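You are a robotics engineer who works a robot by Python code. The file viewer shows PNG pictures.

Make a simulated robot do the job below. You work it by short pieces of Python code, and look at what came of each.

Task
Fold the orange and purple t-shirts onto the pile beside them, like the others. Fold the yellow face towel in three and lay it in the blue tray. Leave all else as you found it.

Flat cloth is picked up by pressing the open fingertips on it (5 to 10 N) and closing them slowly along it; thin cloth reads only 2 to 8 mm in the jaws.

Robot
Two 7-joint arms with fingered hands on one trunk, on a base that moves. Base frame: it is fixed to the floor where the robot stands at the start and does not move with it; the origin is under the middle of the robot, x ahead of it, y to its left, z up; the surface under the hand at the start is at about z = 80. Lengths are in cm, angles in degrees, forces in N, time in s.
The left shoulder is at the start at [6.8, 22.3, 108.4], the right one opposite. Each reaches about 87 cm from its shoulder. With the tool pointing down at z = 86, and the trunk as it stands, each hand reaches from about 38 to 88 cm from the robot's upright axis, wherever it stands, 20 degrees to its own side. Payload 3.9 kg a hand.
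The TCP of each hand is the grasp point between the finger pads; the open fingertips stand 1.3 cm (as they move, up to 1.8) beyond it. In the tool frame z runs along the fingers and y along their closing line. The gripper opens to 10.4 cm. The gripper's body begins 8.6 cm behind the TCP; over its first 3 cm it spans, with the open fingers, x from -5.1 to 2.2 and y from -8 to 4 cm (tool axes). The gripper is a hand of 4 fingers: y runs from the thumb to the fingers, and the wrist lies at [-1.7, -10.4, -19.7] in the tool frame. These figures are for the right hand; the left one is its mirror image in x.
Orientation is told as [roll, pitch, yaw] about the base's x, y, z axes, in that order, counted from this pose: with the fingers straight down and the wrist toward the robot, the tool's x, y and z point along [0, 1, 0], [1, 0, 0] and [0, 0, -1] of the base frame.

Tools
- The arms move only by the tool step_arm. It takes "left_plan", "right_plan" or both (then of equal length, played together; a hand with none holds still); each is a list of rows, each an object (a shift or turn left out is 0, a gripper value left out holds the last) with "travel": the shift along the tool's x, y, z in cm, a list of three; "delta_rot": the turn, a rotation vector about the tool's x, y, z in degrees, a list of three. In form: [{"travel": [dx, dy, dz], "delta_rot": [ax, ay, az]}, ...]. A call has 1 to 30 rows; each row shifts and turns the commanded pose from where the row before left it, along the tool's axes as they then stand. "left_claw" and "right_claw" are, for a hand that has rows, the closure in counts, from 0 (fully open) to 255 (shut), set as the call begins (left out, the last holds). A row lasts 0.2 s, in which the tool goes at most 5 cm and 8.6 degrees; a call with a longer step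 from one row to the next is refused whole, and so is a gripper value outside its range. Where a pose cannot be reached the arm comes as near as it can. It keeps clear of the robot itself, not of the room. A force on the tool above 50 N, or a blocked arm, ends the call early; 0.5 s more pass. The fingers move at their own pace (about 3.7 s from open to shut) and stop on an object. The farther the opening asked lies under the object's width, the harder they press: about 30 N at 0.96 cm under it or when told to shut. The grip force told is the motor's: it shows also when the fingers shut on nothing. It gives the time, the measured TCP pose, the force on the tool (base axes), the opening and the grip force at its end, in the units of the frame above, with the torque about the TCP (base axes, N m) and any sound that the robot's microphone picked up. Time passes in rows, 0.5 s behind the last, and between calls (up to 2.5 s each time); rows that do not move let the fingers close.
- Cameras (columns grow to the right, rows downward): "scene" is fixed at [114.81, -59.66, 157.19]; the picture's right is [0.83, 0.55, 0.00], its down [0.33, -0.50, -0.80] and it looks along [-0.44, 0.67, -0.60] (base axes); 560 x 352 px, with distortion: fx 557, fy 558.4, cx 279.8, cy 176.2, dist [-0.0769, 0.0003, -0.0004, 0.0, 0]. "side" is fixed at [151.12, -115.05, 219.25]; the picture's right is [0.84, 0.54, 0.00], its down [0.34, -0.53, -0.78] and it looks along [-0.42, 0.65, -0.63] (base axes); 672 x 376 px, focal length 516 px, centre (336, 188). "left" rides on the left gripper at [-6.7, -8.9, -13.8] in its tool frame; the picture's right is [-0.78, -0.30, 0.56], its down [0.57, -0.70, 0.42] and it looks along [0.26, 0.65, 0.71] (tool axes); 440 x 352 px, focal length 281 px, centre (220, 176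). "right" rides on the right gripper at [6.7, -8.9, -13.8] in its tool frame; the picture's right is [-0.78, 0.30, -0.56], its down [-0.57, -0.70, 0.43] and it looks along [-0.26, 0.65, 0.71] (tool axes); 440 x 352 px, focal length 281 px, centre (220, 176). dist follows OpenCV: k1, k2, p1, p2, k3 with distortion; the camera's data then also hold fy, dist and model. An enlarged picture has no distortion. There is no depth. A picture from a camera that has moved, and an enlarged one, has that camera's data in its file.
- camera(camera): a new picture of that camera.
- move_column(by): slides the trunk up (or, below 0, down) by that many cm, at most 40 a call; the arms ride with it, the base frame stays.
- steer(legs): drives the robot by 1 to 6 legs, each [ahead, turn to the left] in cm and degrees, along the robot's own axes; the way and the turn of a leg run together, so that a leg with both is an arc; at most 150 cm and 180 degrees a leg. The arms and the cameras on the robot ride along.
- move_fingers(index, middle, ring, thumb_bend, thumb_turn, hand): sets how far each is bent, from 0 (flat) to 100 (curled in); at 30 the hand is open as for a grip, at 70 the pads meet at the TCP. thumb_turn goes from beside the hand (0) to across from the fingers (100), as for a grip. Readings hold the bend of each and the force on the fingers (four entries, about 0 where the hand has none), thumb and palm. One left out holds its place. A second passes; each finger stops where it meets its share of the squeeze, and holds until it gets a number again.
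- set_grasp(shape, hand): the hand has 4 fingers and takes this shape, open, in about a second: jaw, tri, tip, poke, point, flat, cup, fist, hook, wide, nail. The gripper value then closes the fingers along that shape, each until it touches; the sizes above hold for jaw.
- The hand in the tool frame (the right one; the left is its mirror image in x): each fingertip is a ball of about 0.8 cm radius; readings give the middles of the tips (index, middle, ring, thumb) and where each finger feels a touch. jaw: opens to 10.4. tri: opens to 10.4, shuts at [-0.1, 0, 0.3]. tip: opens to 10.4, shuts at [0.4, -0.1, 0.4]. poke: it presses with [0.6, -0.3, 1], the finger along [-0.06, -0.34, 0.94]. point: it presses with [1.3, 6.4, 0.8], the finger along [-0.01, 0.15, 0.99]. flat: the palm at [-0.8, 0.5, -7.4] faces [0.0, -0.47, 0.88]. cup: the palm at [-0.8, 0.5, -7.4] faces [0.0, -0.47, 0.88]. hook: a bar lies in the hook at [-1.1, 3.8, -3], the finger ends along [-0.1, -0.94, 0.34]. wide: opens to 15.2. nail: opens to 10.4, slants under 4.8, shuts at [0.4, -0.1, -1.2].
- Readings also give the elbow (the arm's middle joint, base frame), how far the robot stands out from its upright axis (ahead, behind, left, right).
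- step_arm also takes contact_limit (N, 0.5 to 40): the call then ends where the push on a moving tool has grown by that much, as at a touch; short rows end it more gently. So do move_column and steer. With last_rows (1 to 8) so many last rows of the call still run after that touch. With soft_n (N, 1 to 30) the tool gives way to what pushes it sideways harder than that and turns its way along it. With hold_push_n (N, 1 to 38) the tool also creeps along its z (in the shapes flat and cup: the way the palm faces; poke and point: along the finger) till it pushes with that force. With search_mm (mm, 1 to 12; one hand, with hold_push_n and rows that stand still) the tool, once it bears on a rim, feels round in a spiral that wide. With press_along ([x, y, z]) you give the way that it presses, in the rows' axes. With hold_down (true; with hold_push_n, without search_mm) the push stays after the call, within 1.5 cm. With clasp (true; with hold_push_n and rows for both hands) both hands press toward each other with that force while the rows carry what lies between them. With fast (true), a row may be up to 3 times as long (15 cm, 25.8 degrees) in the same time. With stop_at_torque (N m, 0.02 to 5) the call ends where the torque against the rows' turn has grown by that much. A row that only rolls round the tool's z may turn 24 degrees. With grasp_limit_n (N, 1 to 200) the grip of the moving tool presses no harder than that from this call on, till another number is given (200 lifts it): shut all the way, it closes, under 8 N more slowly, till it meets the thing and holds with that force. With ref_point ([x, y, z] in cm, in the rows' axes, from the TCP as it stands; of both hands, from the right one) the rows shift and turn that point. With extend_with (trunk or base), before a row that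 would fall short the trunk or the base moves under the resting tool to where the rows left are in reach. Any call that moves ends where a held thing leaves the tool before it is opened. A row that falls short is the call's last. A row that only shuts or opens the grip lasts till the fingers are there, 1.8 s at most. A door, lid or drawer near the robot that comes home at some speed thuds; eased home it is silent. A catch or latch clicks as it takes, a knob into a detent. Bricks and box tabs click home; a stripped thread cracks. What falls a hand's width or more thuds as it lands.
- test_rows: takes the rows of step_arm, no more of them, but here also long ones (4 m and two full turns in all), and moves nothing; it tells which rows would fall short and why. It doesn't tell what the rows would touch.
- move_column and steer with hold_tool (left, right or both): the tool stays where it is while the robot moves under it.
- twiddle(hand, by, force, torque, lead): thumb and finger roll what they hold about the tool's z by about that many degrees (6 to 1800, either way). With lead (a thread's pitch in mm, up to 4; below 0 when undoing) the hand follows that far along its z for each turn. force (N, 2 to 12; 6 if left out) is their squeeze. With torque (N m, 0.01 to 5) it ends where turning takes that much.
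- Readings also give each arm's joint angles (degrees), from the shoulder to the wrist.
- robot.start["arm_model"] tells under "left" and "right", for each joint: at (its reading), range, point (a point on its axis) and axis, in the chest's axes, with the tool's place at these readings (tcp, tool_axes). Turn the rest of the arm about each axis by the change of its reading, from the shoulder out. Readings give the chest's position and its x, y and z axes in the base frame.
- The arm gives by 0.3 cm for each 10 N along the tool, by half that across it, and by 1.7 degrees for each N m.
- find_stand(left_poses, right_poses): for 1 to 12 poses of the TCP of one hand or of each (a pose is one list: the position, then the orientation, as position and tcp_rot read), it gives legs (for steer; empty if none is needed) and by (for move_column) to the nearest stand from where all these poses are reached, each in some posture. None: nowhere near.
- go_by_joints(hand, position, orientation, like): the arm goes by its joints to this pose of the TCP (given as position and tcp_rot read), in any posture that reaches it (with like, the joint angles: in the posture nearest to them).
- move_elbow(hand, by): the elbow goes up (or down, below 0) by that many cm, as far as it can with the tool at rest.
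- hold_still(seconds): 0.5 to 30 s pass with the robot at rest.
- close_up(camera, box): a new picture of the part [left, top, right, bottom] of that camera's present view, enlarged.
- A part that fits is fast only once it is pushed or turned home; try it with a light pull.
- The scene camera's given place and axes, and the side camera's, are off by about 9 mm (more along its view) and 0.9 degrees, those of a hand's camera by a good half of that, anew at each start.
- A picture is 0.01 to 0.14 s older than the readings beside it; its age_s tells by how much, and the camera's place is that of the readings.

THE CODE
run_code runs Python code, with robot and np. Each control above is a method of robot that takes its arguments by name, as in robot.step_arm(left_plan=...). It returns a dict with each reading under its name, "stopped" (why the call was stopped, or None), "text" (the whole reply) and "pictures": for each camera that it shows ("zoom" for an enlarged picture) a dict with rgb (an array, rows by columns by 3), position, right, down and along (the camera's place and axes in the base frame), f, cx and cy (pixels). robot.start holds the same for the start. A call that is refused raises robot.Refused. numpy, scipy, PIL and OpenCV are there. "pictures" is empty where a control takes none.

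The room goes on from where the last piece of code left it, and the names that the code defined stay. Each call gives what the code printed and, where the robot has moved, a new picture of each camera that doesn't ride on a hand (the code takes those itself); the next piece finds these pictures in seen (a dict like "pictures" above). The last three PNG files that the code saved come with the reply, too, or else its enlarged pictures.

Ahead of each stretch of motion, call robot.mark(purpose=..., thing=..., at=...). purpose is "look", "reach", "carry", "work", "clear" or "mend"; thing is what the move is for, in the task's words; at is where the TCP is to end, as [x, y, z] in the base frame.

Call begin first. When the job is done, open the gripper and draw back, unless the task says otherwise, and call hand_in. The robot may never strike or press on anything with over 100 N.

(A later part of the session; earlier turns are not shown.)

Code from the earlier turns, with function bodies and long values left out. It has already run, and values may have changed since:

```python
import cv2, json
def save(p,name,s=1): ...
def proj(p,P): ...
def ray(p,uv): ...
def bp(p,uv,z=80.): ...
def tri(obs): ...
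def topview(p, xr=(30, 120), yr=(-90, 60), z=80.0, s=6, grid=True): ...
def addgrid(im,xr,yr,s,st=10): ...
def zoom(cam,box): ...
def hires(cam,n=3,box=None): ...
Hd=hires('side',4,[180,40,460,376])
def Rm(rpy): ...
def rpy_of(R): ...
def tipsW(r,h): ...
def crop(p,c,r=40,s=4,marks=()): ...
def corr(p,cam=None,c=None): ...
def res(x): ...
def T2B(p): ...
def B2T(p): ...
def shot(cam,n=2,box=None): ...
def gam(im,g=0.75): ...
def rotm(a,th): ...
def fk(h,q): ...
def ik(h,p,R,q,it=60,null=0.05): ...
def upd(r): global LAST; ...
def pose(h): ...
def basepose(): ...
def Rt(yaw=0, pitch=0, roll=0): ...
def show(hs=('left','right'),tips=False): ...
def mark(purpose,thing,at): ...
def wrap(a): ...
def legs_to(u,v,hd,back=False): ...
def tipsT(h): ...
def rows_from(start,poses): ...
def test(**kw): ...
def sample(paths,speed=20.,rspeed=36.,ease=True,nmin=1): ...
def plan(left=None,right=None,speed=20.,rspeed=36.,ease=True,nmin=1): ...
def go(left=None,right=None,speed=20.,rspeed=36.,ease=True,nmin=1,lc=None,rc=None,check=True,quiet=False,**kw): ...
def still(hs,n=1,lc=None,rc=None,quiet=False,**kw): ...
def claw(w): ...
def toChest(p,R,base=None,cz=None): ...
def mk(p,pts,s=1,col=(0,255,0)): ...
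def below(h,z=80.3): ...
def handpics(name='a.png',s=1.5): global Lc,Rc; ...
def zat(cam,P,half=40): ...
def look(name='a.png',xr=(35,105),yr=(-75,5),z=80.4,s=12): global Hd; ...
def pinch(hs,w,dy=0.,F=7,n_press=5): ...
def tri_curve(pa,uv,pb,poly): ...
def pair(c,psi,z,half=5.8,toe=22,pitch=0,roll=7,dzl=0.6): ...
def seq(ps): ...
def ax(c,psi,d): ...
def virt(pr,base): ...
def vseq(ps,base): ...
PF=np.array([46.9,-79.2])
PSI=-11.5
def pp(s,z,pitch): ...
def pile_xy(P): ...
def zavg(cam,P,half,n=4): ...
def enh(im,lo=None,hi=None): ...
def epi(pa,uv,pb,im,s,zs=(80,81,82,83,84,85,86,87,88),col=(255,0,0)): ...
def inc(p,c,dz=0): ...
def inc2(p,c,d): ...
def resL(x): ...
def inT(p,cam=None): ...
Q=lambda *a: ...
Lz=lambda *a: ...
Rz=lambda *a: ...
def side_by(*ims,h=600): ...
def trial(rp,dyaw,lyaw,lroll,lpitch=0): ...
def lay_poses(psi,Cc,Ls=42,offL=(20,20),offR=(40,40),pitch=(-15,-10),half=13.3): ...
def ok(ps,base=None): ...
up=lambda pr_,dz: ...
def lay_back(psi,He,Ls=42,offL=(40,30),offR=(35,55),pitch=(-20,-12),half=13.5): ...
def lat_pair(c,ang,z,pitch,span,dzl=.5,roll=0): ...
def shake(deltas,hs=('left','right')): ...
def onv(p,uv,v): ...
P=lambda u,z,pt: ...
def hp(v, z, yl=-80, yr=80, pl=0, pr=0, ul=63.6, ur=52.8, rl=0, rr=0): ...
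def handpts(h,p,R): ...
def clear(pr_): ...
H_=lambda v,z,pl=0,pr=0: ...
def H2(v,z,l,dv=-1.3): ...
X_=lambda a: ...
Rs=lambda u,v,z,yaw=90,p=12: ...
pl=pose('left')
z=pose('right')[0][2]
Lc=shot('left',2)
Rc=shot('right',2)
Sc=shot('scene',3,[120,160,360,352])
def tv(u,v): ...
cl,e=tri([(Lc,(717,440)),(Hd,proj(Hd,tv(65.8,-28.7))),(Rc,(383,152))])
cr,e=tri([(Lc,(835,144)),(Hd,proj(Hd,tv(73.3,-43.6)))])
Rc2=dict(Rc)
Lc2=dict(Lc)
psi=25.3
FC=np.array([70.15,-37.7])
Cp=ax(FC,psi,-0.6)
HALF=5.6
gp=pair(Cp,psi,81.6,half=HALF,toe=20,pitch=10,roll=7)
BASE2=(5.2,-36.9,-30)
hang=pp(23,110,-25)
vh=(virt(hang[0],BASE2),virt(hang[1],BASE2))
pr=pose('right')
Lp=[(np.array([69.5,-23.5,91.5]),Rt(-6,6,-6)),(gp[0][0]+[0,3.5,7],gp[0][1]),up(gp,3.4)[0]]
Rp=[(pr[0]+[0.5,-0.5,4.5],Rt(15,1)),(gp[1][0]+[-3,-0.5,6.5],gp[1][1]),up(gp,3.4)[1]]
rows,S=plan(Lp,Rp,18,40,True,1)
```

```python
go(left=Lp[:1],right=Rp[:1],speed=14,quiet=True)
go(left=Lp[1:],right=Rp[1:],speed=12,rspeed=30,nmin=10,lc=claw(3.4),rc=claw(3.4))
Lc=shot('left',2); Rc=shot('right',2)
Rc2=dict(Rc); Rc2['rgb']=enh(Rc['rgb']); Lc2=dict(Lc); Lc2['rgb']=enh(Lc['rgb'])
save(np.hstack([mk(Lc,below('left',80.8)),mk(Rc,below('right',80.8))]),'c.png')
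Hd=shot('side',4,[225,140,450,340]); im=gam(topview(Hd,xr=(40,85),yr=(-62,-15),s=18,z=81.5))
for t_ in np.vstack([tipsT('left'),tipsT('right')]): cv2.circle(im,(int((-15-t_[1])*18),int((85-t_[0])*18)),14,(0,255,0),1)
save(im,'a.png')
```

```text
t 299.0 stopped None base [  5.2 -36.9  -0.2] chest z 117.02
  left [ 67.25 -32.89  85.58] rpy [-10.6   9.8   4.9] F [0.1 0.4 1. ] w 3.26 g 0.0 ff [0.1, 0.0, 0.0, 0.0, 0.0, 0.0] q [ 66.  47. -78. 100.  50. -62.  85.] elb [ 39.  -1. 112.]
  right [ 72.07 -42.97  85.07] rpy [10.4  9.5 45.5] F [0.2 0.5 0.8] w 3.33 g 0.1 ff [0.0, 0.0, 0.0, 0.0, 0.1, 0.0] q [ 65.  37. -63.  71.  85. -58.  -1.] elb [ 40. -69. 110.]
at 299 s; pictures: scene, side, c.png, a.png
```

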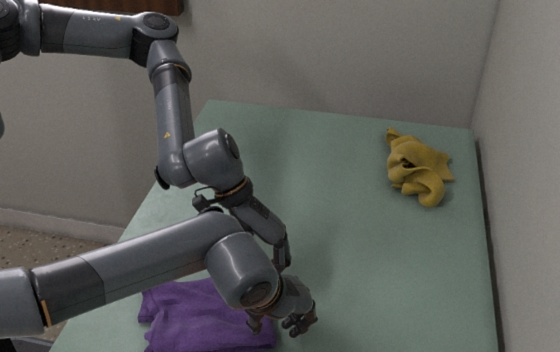

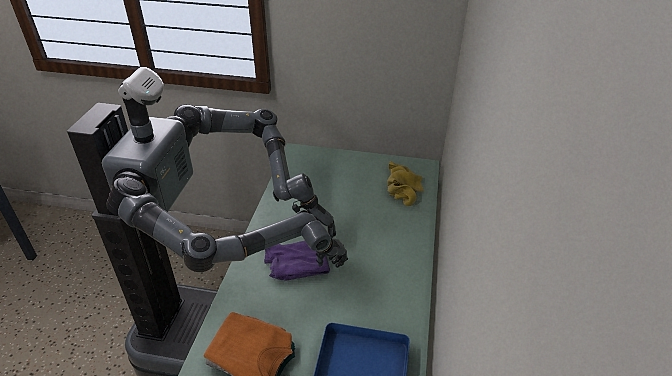

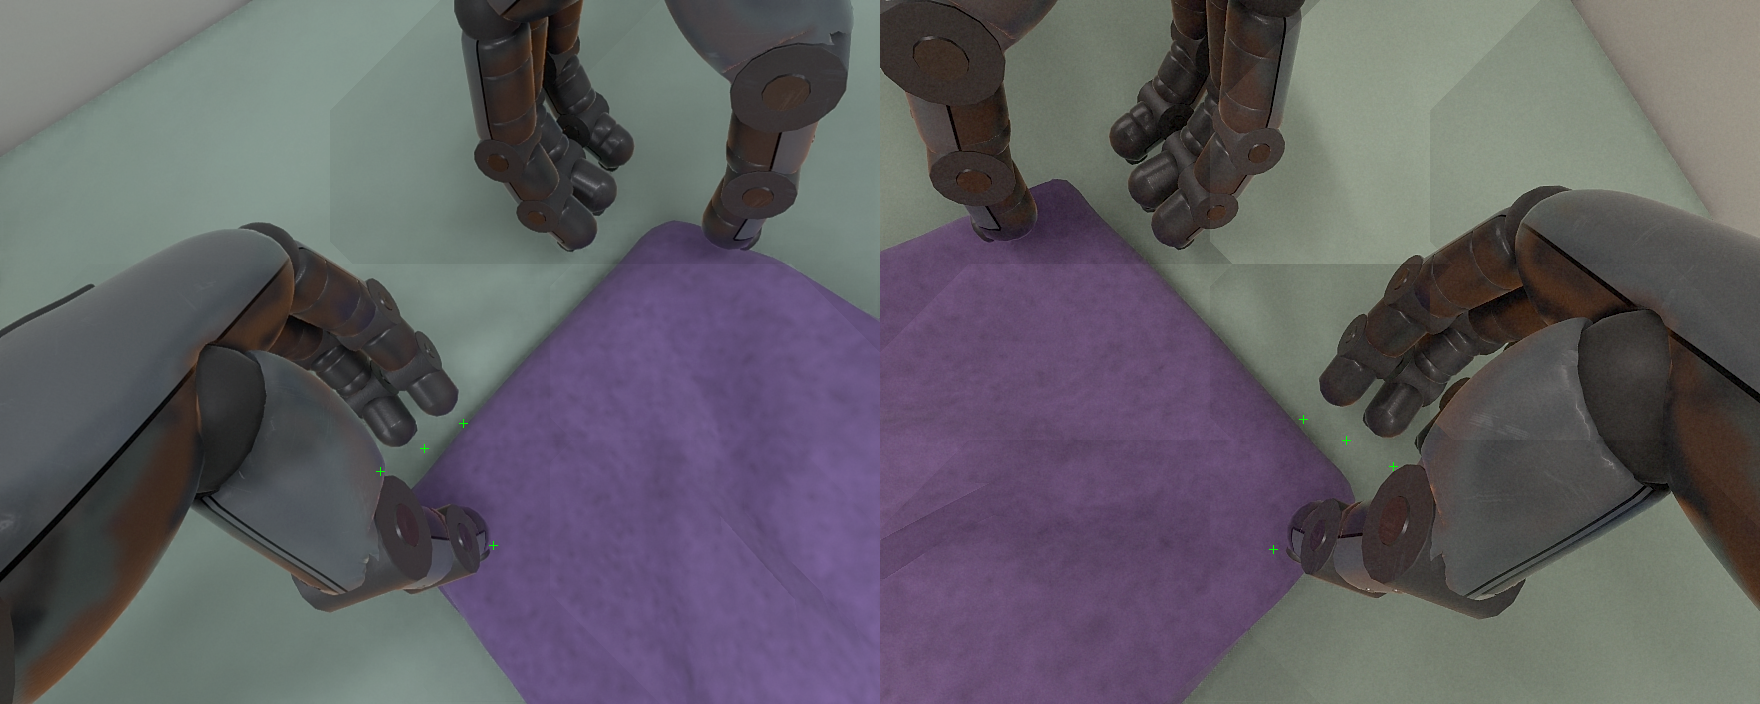

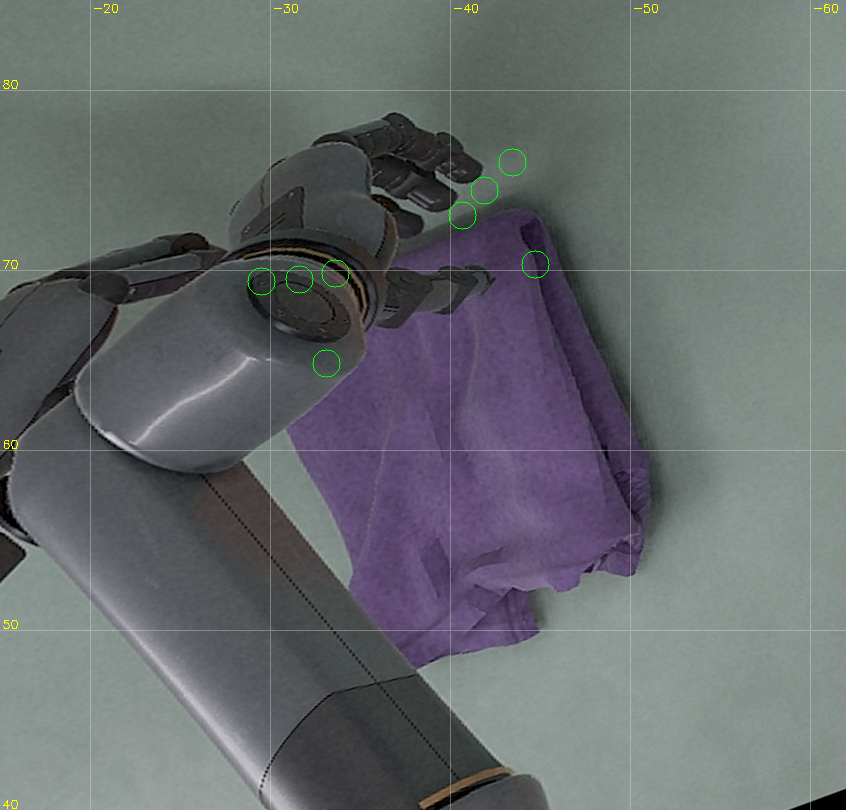

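```python
gp=pair(ax(Cp,psi,0.15),psi,81.7,half=5.4,toe=20,pitch=10,roll=7)
go(**seq([gp]),speed=8,quiet=True)
pinch(('left','right'),3.4,dy=-1.4,F=6)
pl,pr=pose('left'),pose('right'); HALF=np.linalg.norm((pl[0]-pr[0])[:2])/2; Cg=(pl[0]+pr[0])[:2]/2; print(HALF,Cg)
hang=pp(23,110,-25); vh=(virt(hang[0],BASE2),virt(hang[1],BASE2))
mark('carry','purple t-shirt: onto the pile',pp(1,88.6,-22)[1][0])
go(**seq([pair(ax(Cg,psi,-0.3),psi,86,HALF+.1,20,4),pair(ax(Cg,psi,0),psi,93,HALF+.2,20,-6)]),speed=12)
handpics('c.png',2)
a=zavg('side',(66,-39,88),55,3); save(enh(a['rgb']),'b.png',1.5)
```

```text
left pressed [ 67.39 -33.04  82.37] [0.7 0.9 6.4]
right pressed [ 72.   -42.83  81.58] [1.4 0.4 5.4]
t 303.6 stopped None base [  5.2 -36.9  -0.2] chest z 116.35
  left [ 65.97 -33.38  82.35] rpy [-10.7   9.1   4.8] F [ 2.6 -1.8  4.6] w 0.1 g 30.3 ff [0.0, 0.0, 0.1, 0.0, 0.0, 0.0] q [ 62.  46. -79. 100.  44. -61.  88.] elb [ 38.  -1. 109.]
     tips [[-0.7, 0.68, 0.48], [1.11, 0.61, 0.46], [3.01, 0.07, 0.03], [0.03, -1.34, 0.33]] [69.0, 70.0, 72.0, 66.0, 100.0]
  right [ 70.88 -43.69  81.4 ] rpy [10.4  9.4 45.4] F [-0.3  2.9  5. ] w 0.0 g 30.5 ff [0.2, 0.1, 0.1, 0.0, 0.0, 0.1] q [ 61.  37. -64.  72.  83. -56.  -1.] elb [ 39. -70. 108.]
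     tips [[0.65, 0.79, 0.5], [-1.12, 0.68, 0.47], [-2.91, 0.03, 0.05], [0.1, -1.17, 0.33]] [68.0, 70.0, 72.0, 67.0, 100.0]
5.707444699688294 [ 68.43 -38.53]
t 305.4 stopped None base [  5.2 -36.9  -0.2] chest z 116.29
  left [ 65.93 -33.24  93.38] rpy [-5.  -5.3  5.6] F [ 1.6 -3.6 -0.2] w 0.0 g 30.1 ff [0.0, 0.1, 0.1, 0.1, 0.1, 0.0] q [ 69.  51. -77. 114.  35. -74.  94.] elb [ 39.   1. 114.]
  right [ 70.8  -43.88  92.62] rpy [ 5.  -5.6 45.4] F [-1.8  4.3 -0.6] w 0.0 g 29.6 ff [0.0, 0.0, 0.0, 0.0, 0.0, 0.0] q [ 58.  52. -56.  96.  76. -49.   8.] elb [ 36. -76. 110.]
at 306 s; pictures: scene, side, c.png, b.png
```

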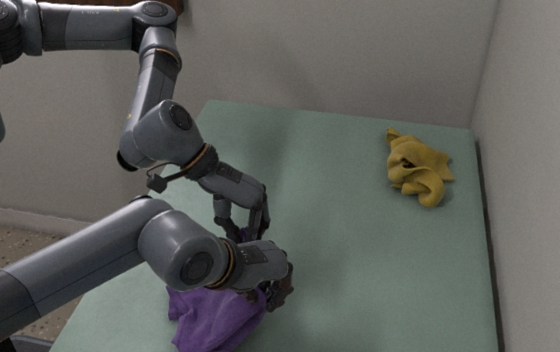

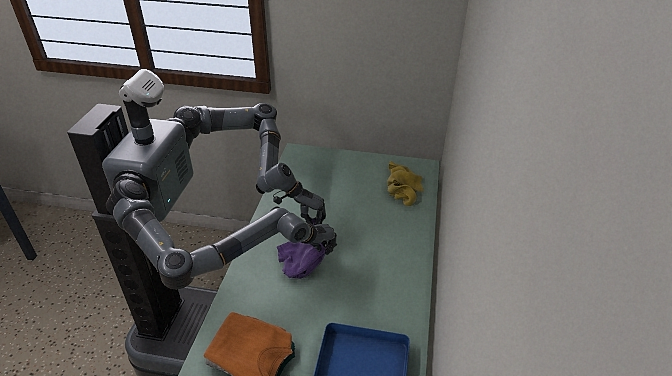

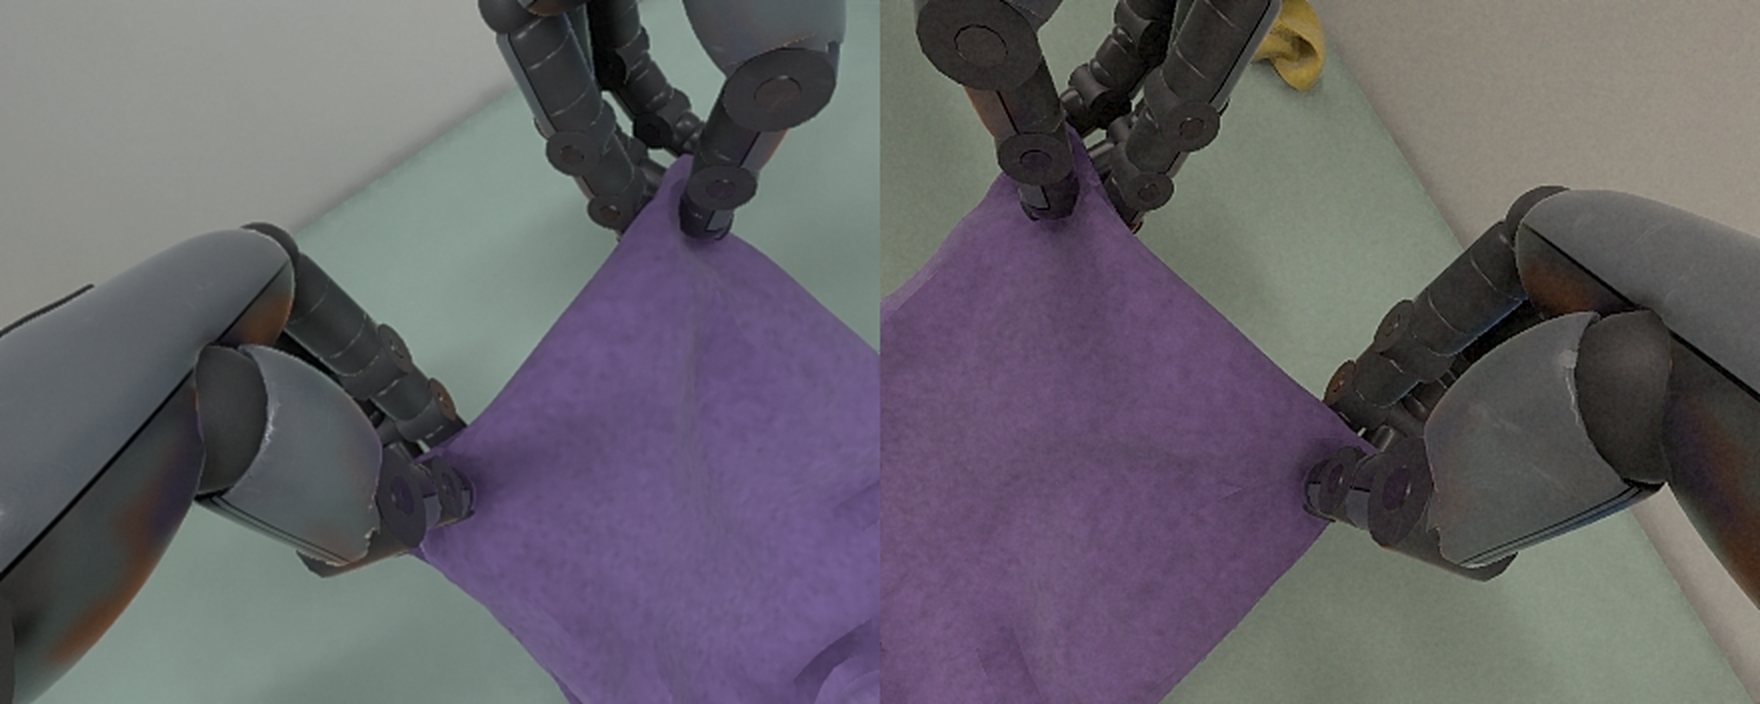

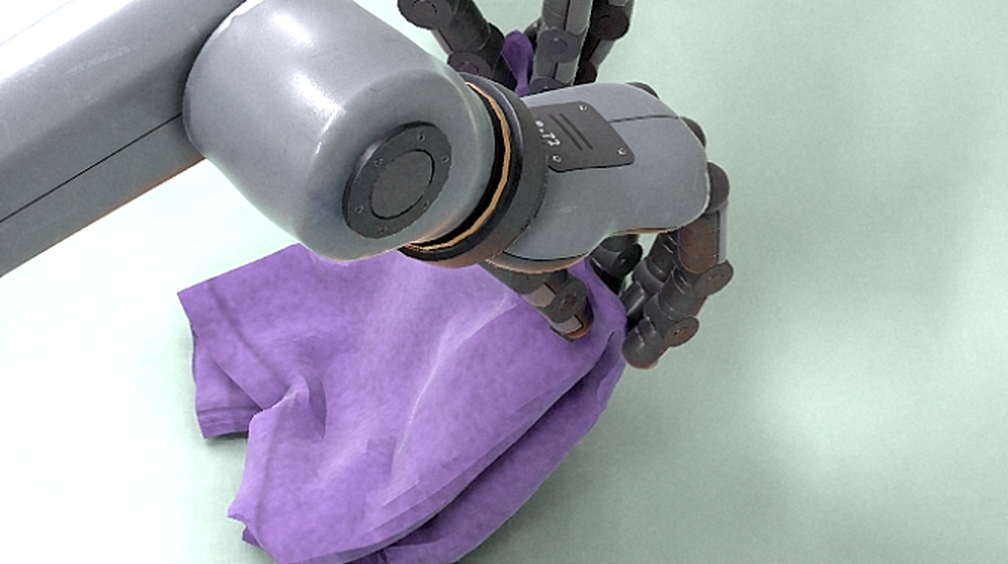

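```python
HALF=5.35
hang=pp(22,110,-25); vh=(virt(hang[0],BASE2),virt(hang[1],BASE2))
go(**seq([pair(ax(Cg,psi,2.5)+[0,-1.5],psi-2,101,HALF+.2,20,-15),vh]),speed=14)
a=zavg('side',(80,-45,98),62,3); b=zavg('scene',(80,-45,98),120,3)
save(enh(a['rgb']),'a.png',1.5); save(enh(b['rgb']),'b.png',1.6)
Lc=shot('left',2); Rc=shot('right',2)
save(np.hstack([gam(Lc['rgb']),gam(Rc['rgb'])]),'c.png',1)
```

```text
t 310.9 stopped None base [  5.2 -36.9  -0.2] chest z 116.34
  left [ 81.4  -40.67 110.55] rpy [  2.4 -23.5  -4.1] F [ 0.  -1.8 -1.9] w 0.0 g 30.3 ff [0.0, 0.1, 0.1, 0.0, 0.1, 0.1] q [ 89.  32. -75.  78.  36. -65.  74.] elb [ 43. -11. 120.]
  right [ 85.14 -51.23 110.17] rpy [ -1.9 -23.6  40.4] F [-0.2  2.5 -1.1] w 0.0 g 29.6 ff [0.0, 0.0, 0.0, 0.0, 0.0, 0.0] q [ 72.  48. -46.  69.  86. -46. -12.] elb [ 39. -73. 116.]
at 313 s; pictures: scene, side, a.png, b.png, c.png
```

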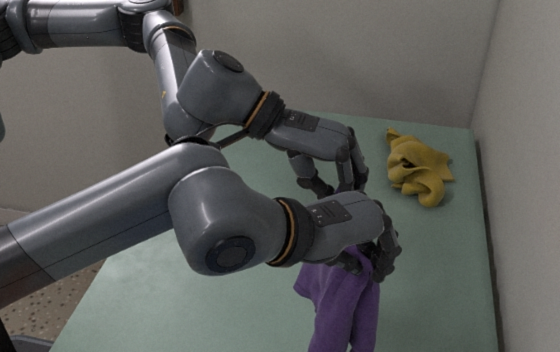

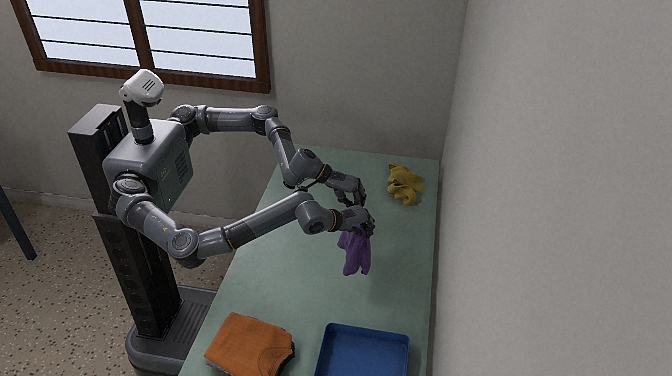

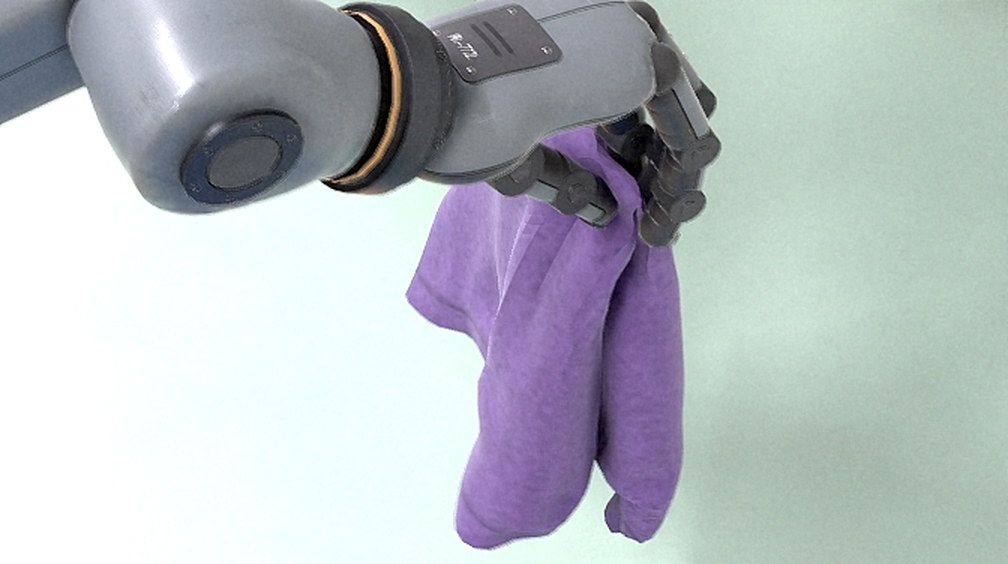

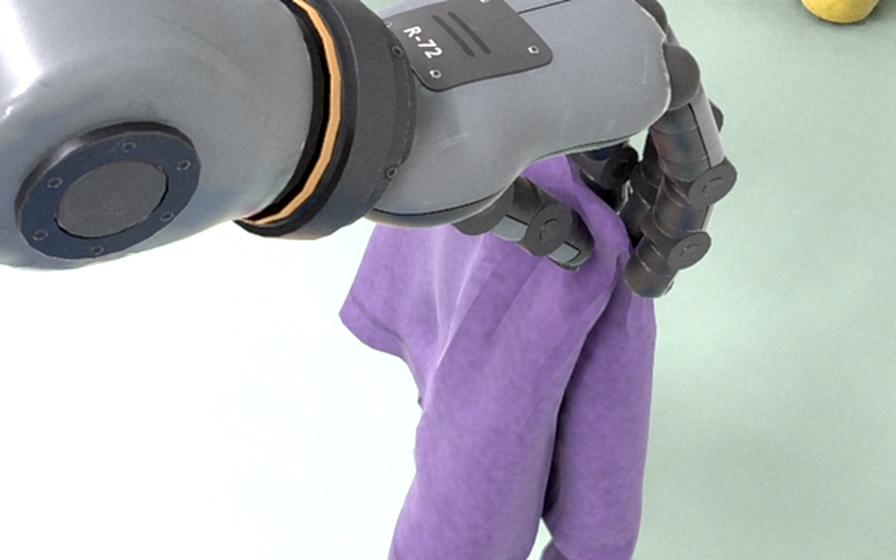

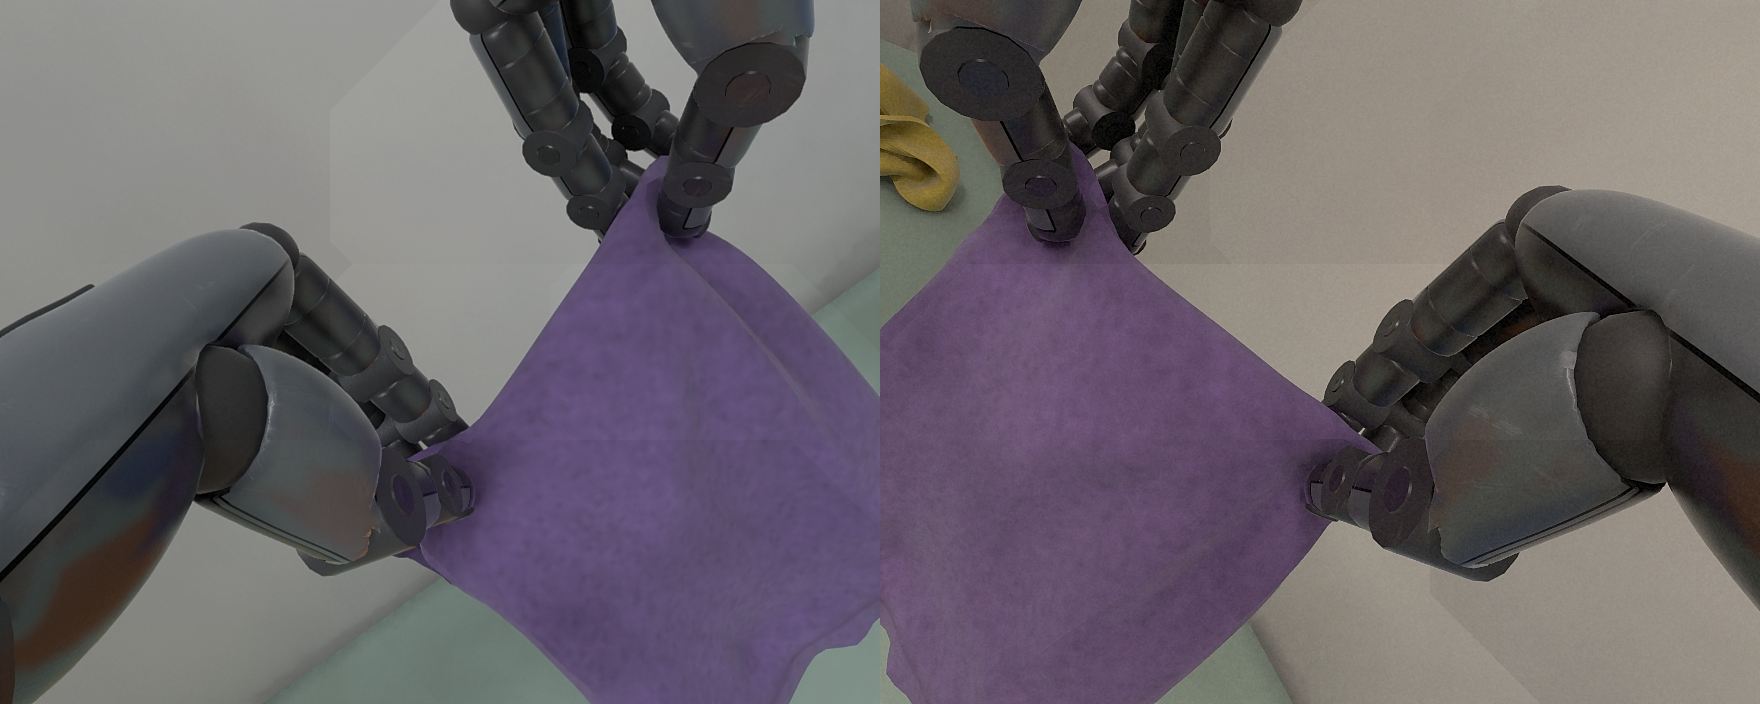

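```python
Cn=(pose('left')[0]+pose('right')[0])/2
def rel(X,psi_=18.5):
    a_=np.radians(psi_); d=np.array(X)-Cn; return np.round([d[0]*np.cos(a_)+d[1]*np.sin(a_),-d[0]*np.sin(a_)+d[1]*np.cos(a_),d[2]],1)
X,e=tri([(a,np.array([407,294])/1.5),(b,np.array([340,315])/1.6)]); print('left hem corner',np.round(X,1),np.round(e,2),rel(X))
# intersect side rays with lateral planes
def onlat(p,uv,lat,psi_=18.5):
    a_=np.radians(psi_); n=np.array([-np.sin(a_),np.cos(a_),0]); d=ray(p,uv); t=(lat-(p['position']-Cn)@n)/(d@n); return p['position']+t*d
for n,uv,lat in [('Lhem',(407,294),8),('Lhem2',(468,333),1),('Rhem',(470,547),-8),('Rhem2',(545,533),-8),('collar R',(642,541),-6),('collar R2',(612,528),-5),('shoulder',(680,470),-8)]:
    print(n,rel(onlat(a,np.array(uv)/1.5,lat)))
l=inT(zoom('left',[300,240,440,352]),'left'); r=inT(zoom('right',[0,240,140,352]),'right')
save(side_by(enh(l['rgb']),enh(r['rgb']),h=500),'c.png')
upd(robot.steer(legs=[[0,-29.6]])); show()
Cn=(pose('left')[0]+pose('right')[0])/2; print(pile_xy(Cn))
a=zavg('side',(64,-83,96),75,3); save(gam(a['rgb']),'a.png',1.7)
Lc=shot('left',2); Rc=shot('right',2)
save(np.hstack([gam(Lc['rgb']),gam(Rc['rgb'])]),'b.png',1)
```

```text
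left hem corner [ 75.1 -39.6  91. ] [0.02 0.02] [ -5.8   8.6 -19.4]
Lhem [ -5.9   8.  -18.8]
Lhem2 [ -4.4   1.  -14.1]
Rhem [ -5.6  -8.  -16.8]
Rhem2 [ -2.6  -8.  -16.4]
collar R [  1.8  -6.  -19.8]
collar R2 [  0.7  -5.  -19.9]
shoulder [  2.6  -8.  -13.5]
t 315.2 stopped None base [  5.3 -36.7 -29.5] chest z 116.43
  left [ 69.78 -77.43 110.52] rpy [  2.3 -23.6 -33.3] F [-0.9 -2.1 -1.9] w 0.0 g 29.9 ff [0.0, 0.1, 0.0, 0.1, 0.0, 0.0] q [ 89.  32. -76.  78.  36. -64.  74.] elb [ 51. -33. 120.]
  right [ 67.77 -88.45 110.13] rpy [ -1.9 -23.6  11. ] F [ 0.7  2.3 -1.1] w 0.0 g 30.1 ff [0.0, 0.0, 0.0, 0.0, 0.1, 0.0] q [ 72.  48. -46.  69.  86. -46. -11.] elb [ 17. -85. 116.]
[22.2  0.7]
at 317 s; pictures: scene, side, c.png, a.png, b.png
```

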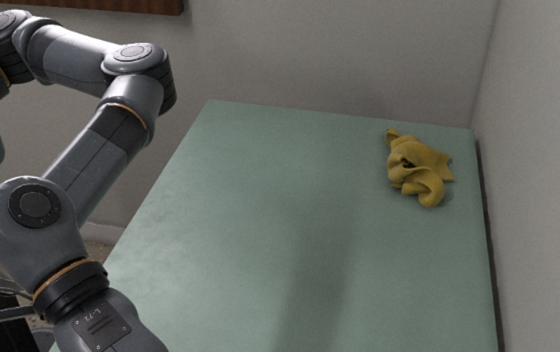

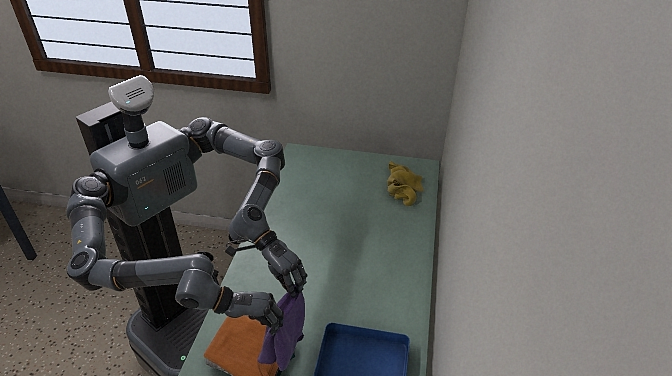

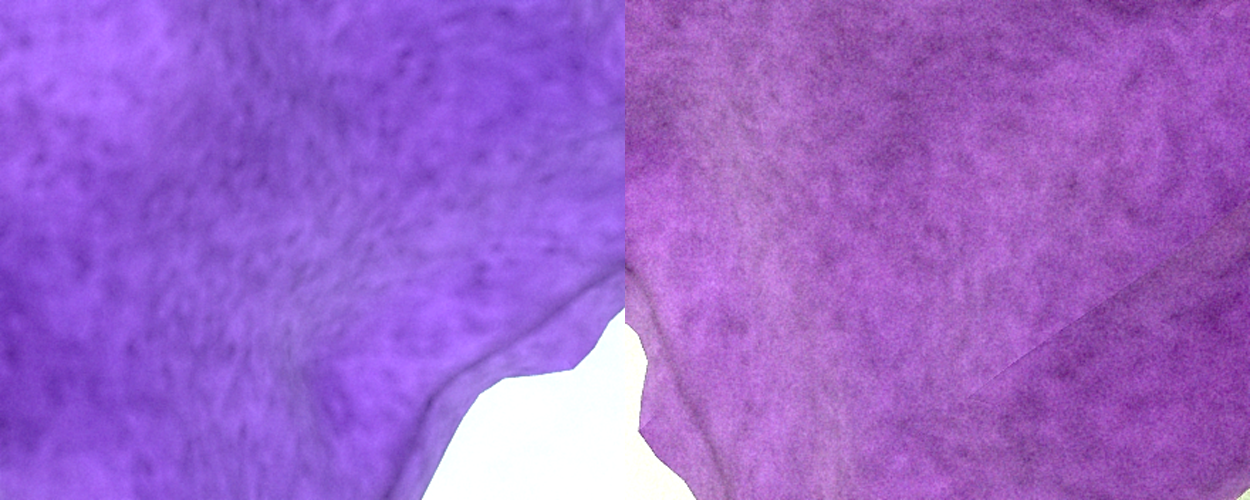

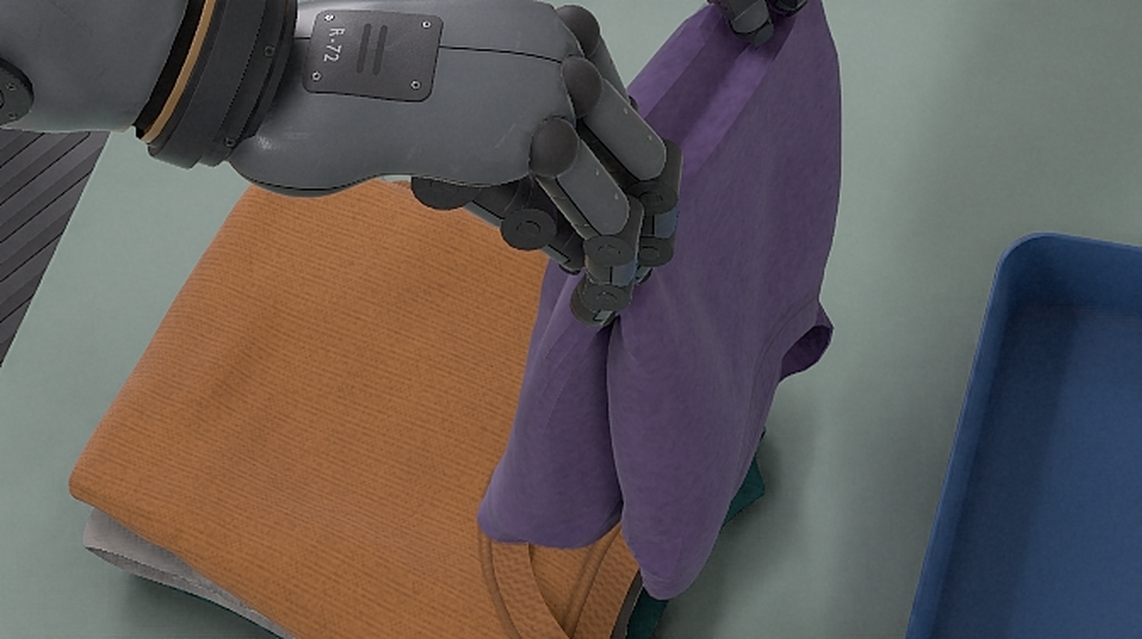

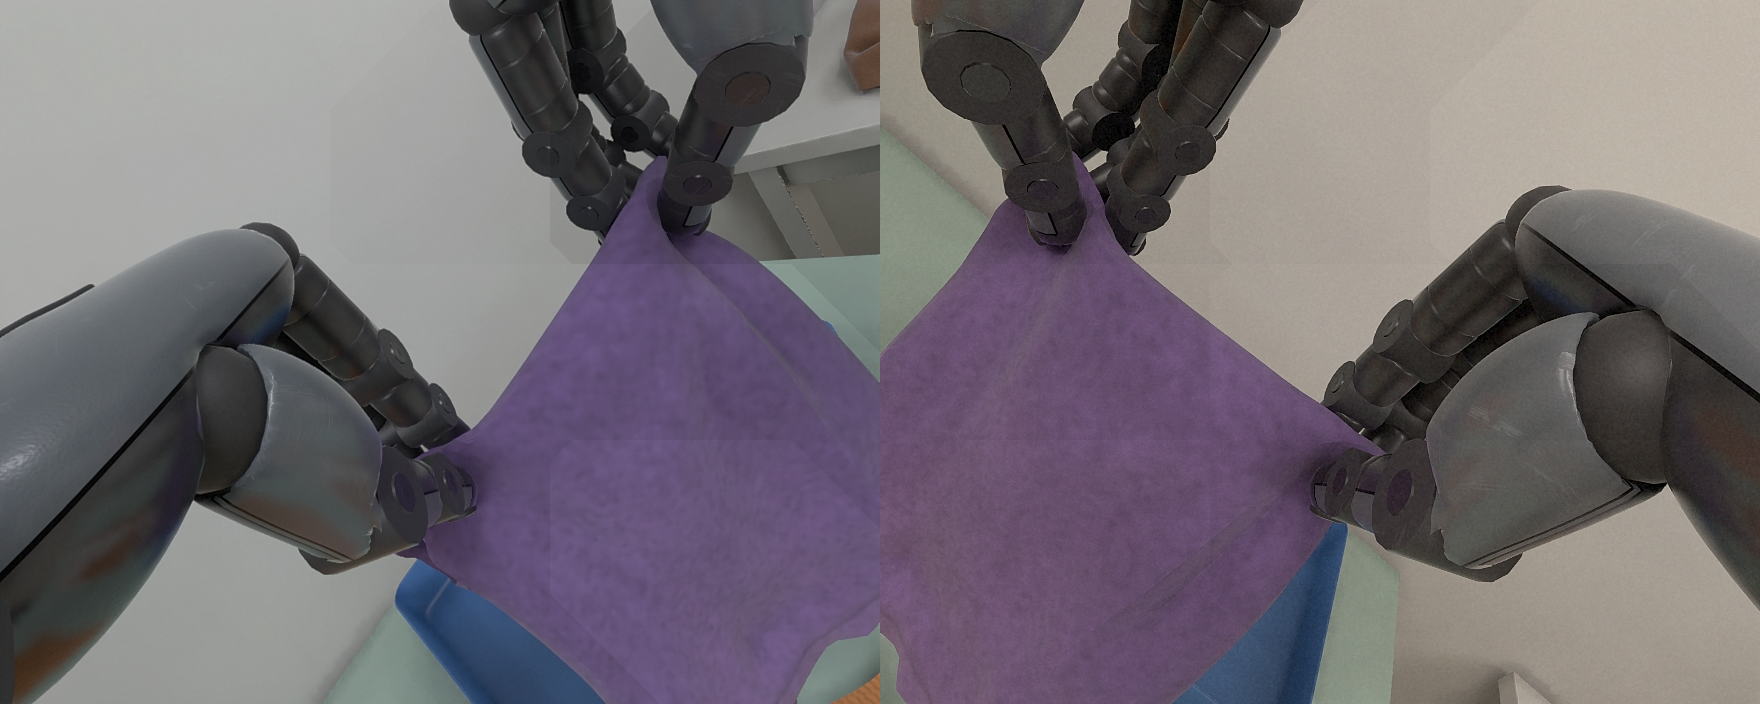

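```python
path=[pp(27.5,108.5,-27),pp(29,105.3,-28),pp(27.3,101.9,-28),pp(20.5,101.0,-27),pp(14,97.8,-25),pp(8,92.8,-23),pp(3.5,89.2,-22)]
print(ok(path+[pp(1,88.5,-22),pp(-3,89,-14),pp(-4,95,-14)]))
go(**seq(path[:4]),speed=10)
a=zavg('side',(64,-83,90),62,3); save(gam(a['rgb']),'a.png',1.7)
Lc=shot('left',2); Rc=shot('right',2)
save(np.hstack([gam(Lc['rgb']),gam(Rc['rgb'])]),'b.png',1)
```

```text
OK
t 319.3 stopped None base [  5.3 -36.7 -29.6] chest z 116.31
  left [ 68.07 -77.86 101.59] rpy [  2.8 -25.7 -33.7] F [-0.7 -1.4 -2.4] w 0.0 g 30.0 ff [0.0, 0.1, 0.0, 0.0, 0.0, 0.1] q [ 82.  30. -81.  80.  23. -62.  85.] elb [ 51. -32. 116.]
  right [ 65.93 -88.67 100.93] rpy [ -3.2 -25.3  10.7] F [ 0.8  1.3 -1.1] w 0.0 g 29.7 ff [0.1, 0.0, 0.0, 0.0, 0.1, 0.0] q [ 60.  51. -47.  78.  80. -36. -10.] elb [ 14. -86. 111.]
at 320 s; pictures: scene, side, a.png, b.png
```

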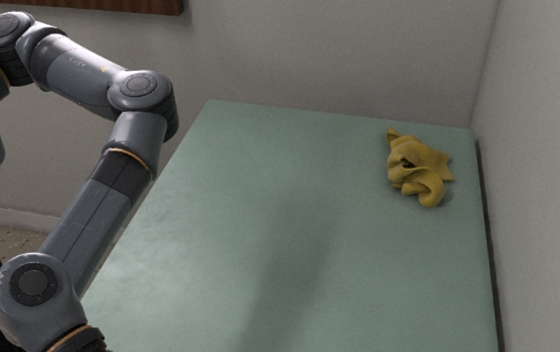

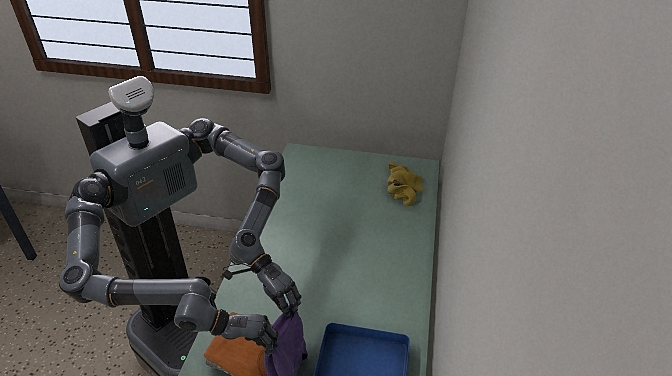

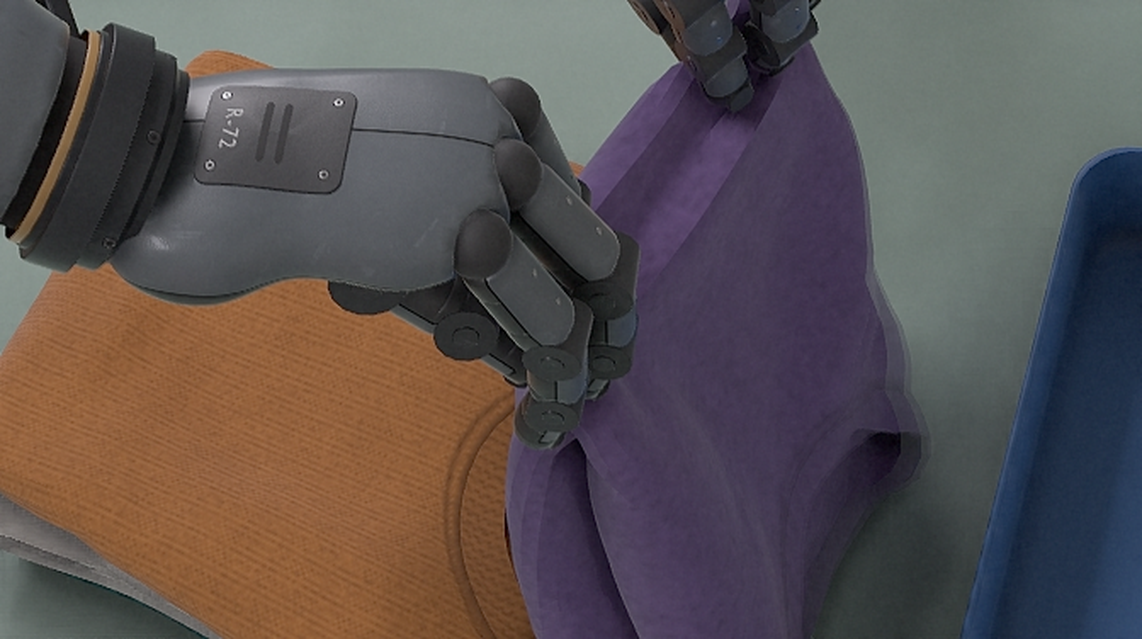

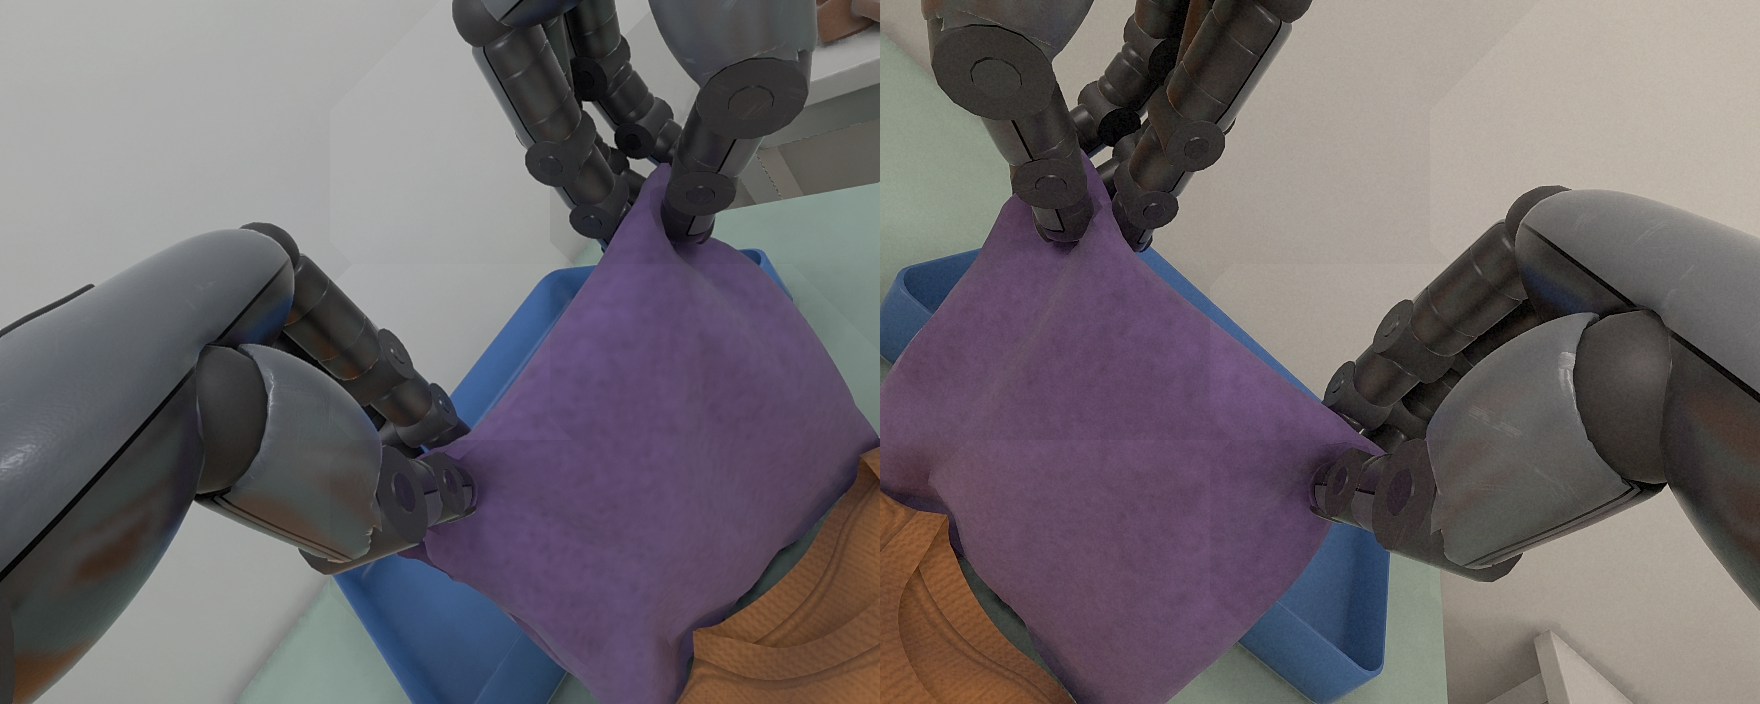

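```python
go(**seq(path[4:]),speed=10)
a=zavg('side',(58,-80,88),62,3); save(gam(a['rgb']),'a.png',1.7)
Lc=shot('left',2); Rc=shot('right',2)
save(np.hstack([gam(Lc['rgb']),gam(Rc['rgb'])]),'b.png',1)
```

```text
t 322.9 stopped None base [  5.3 -36.7 -29.6] chest z 116.43
  left [ 51.38 -74.41  89.91] rpy [  0.7 -20.3 -32.9] F [ 0.2 -2.2 -0.8] w 0.0 g 30.0 ff [0.0, 0.1, 0.1, 0.0, 0.0, 0.0] q [ 70.  26. -87. 100.  12. -80. 100.] elb [ 50. -32. 109.]
  right [ 49.18 -85.33  89.3 ] rpy [ -0.7 -20.6  10.1] F [ 1.3  1.9 -0.7] w 0.0 g 30.5 ff [0.1, 0.0, 0.0, 0.0, 0.0, 0.0] q [ 31.  73. -45. 112.  67. -24.   6.] elb [ -2. -88. 110.]
at 325 s; pictures: scene, side, a.png, b.png
```

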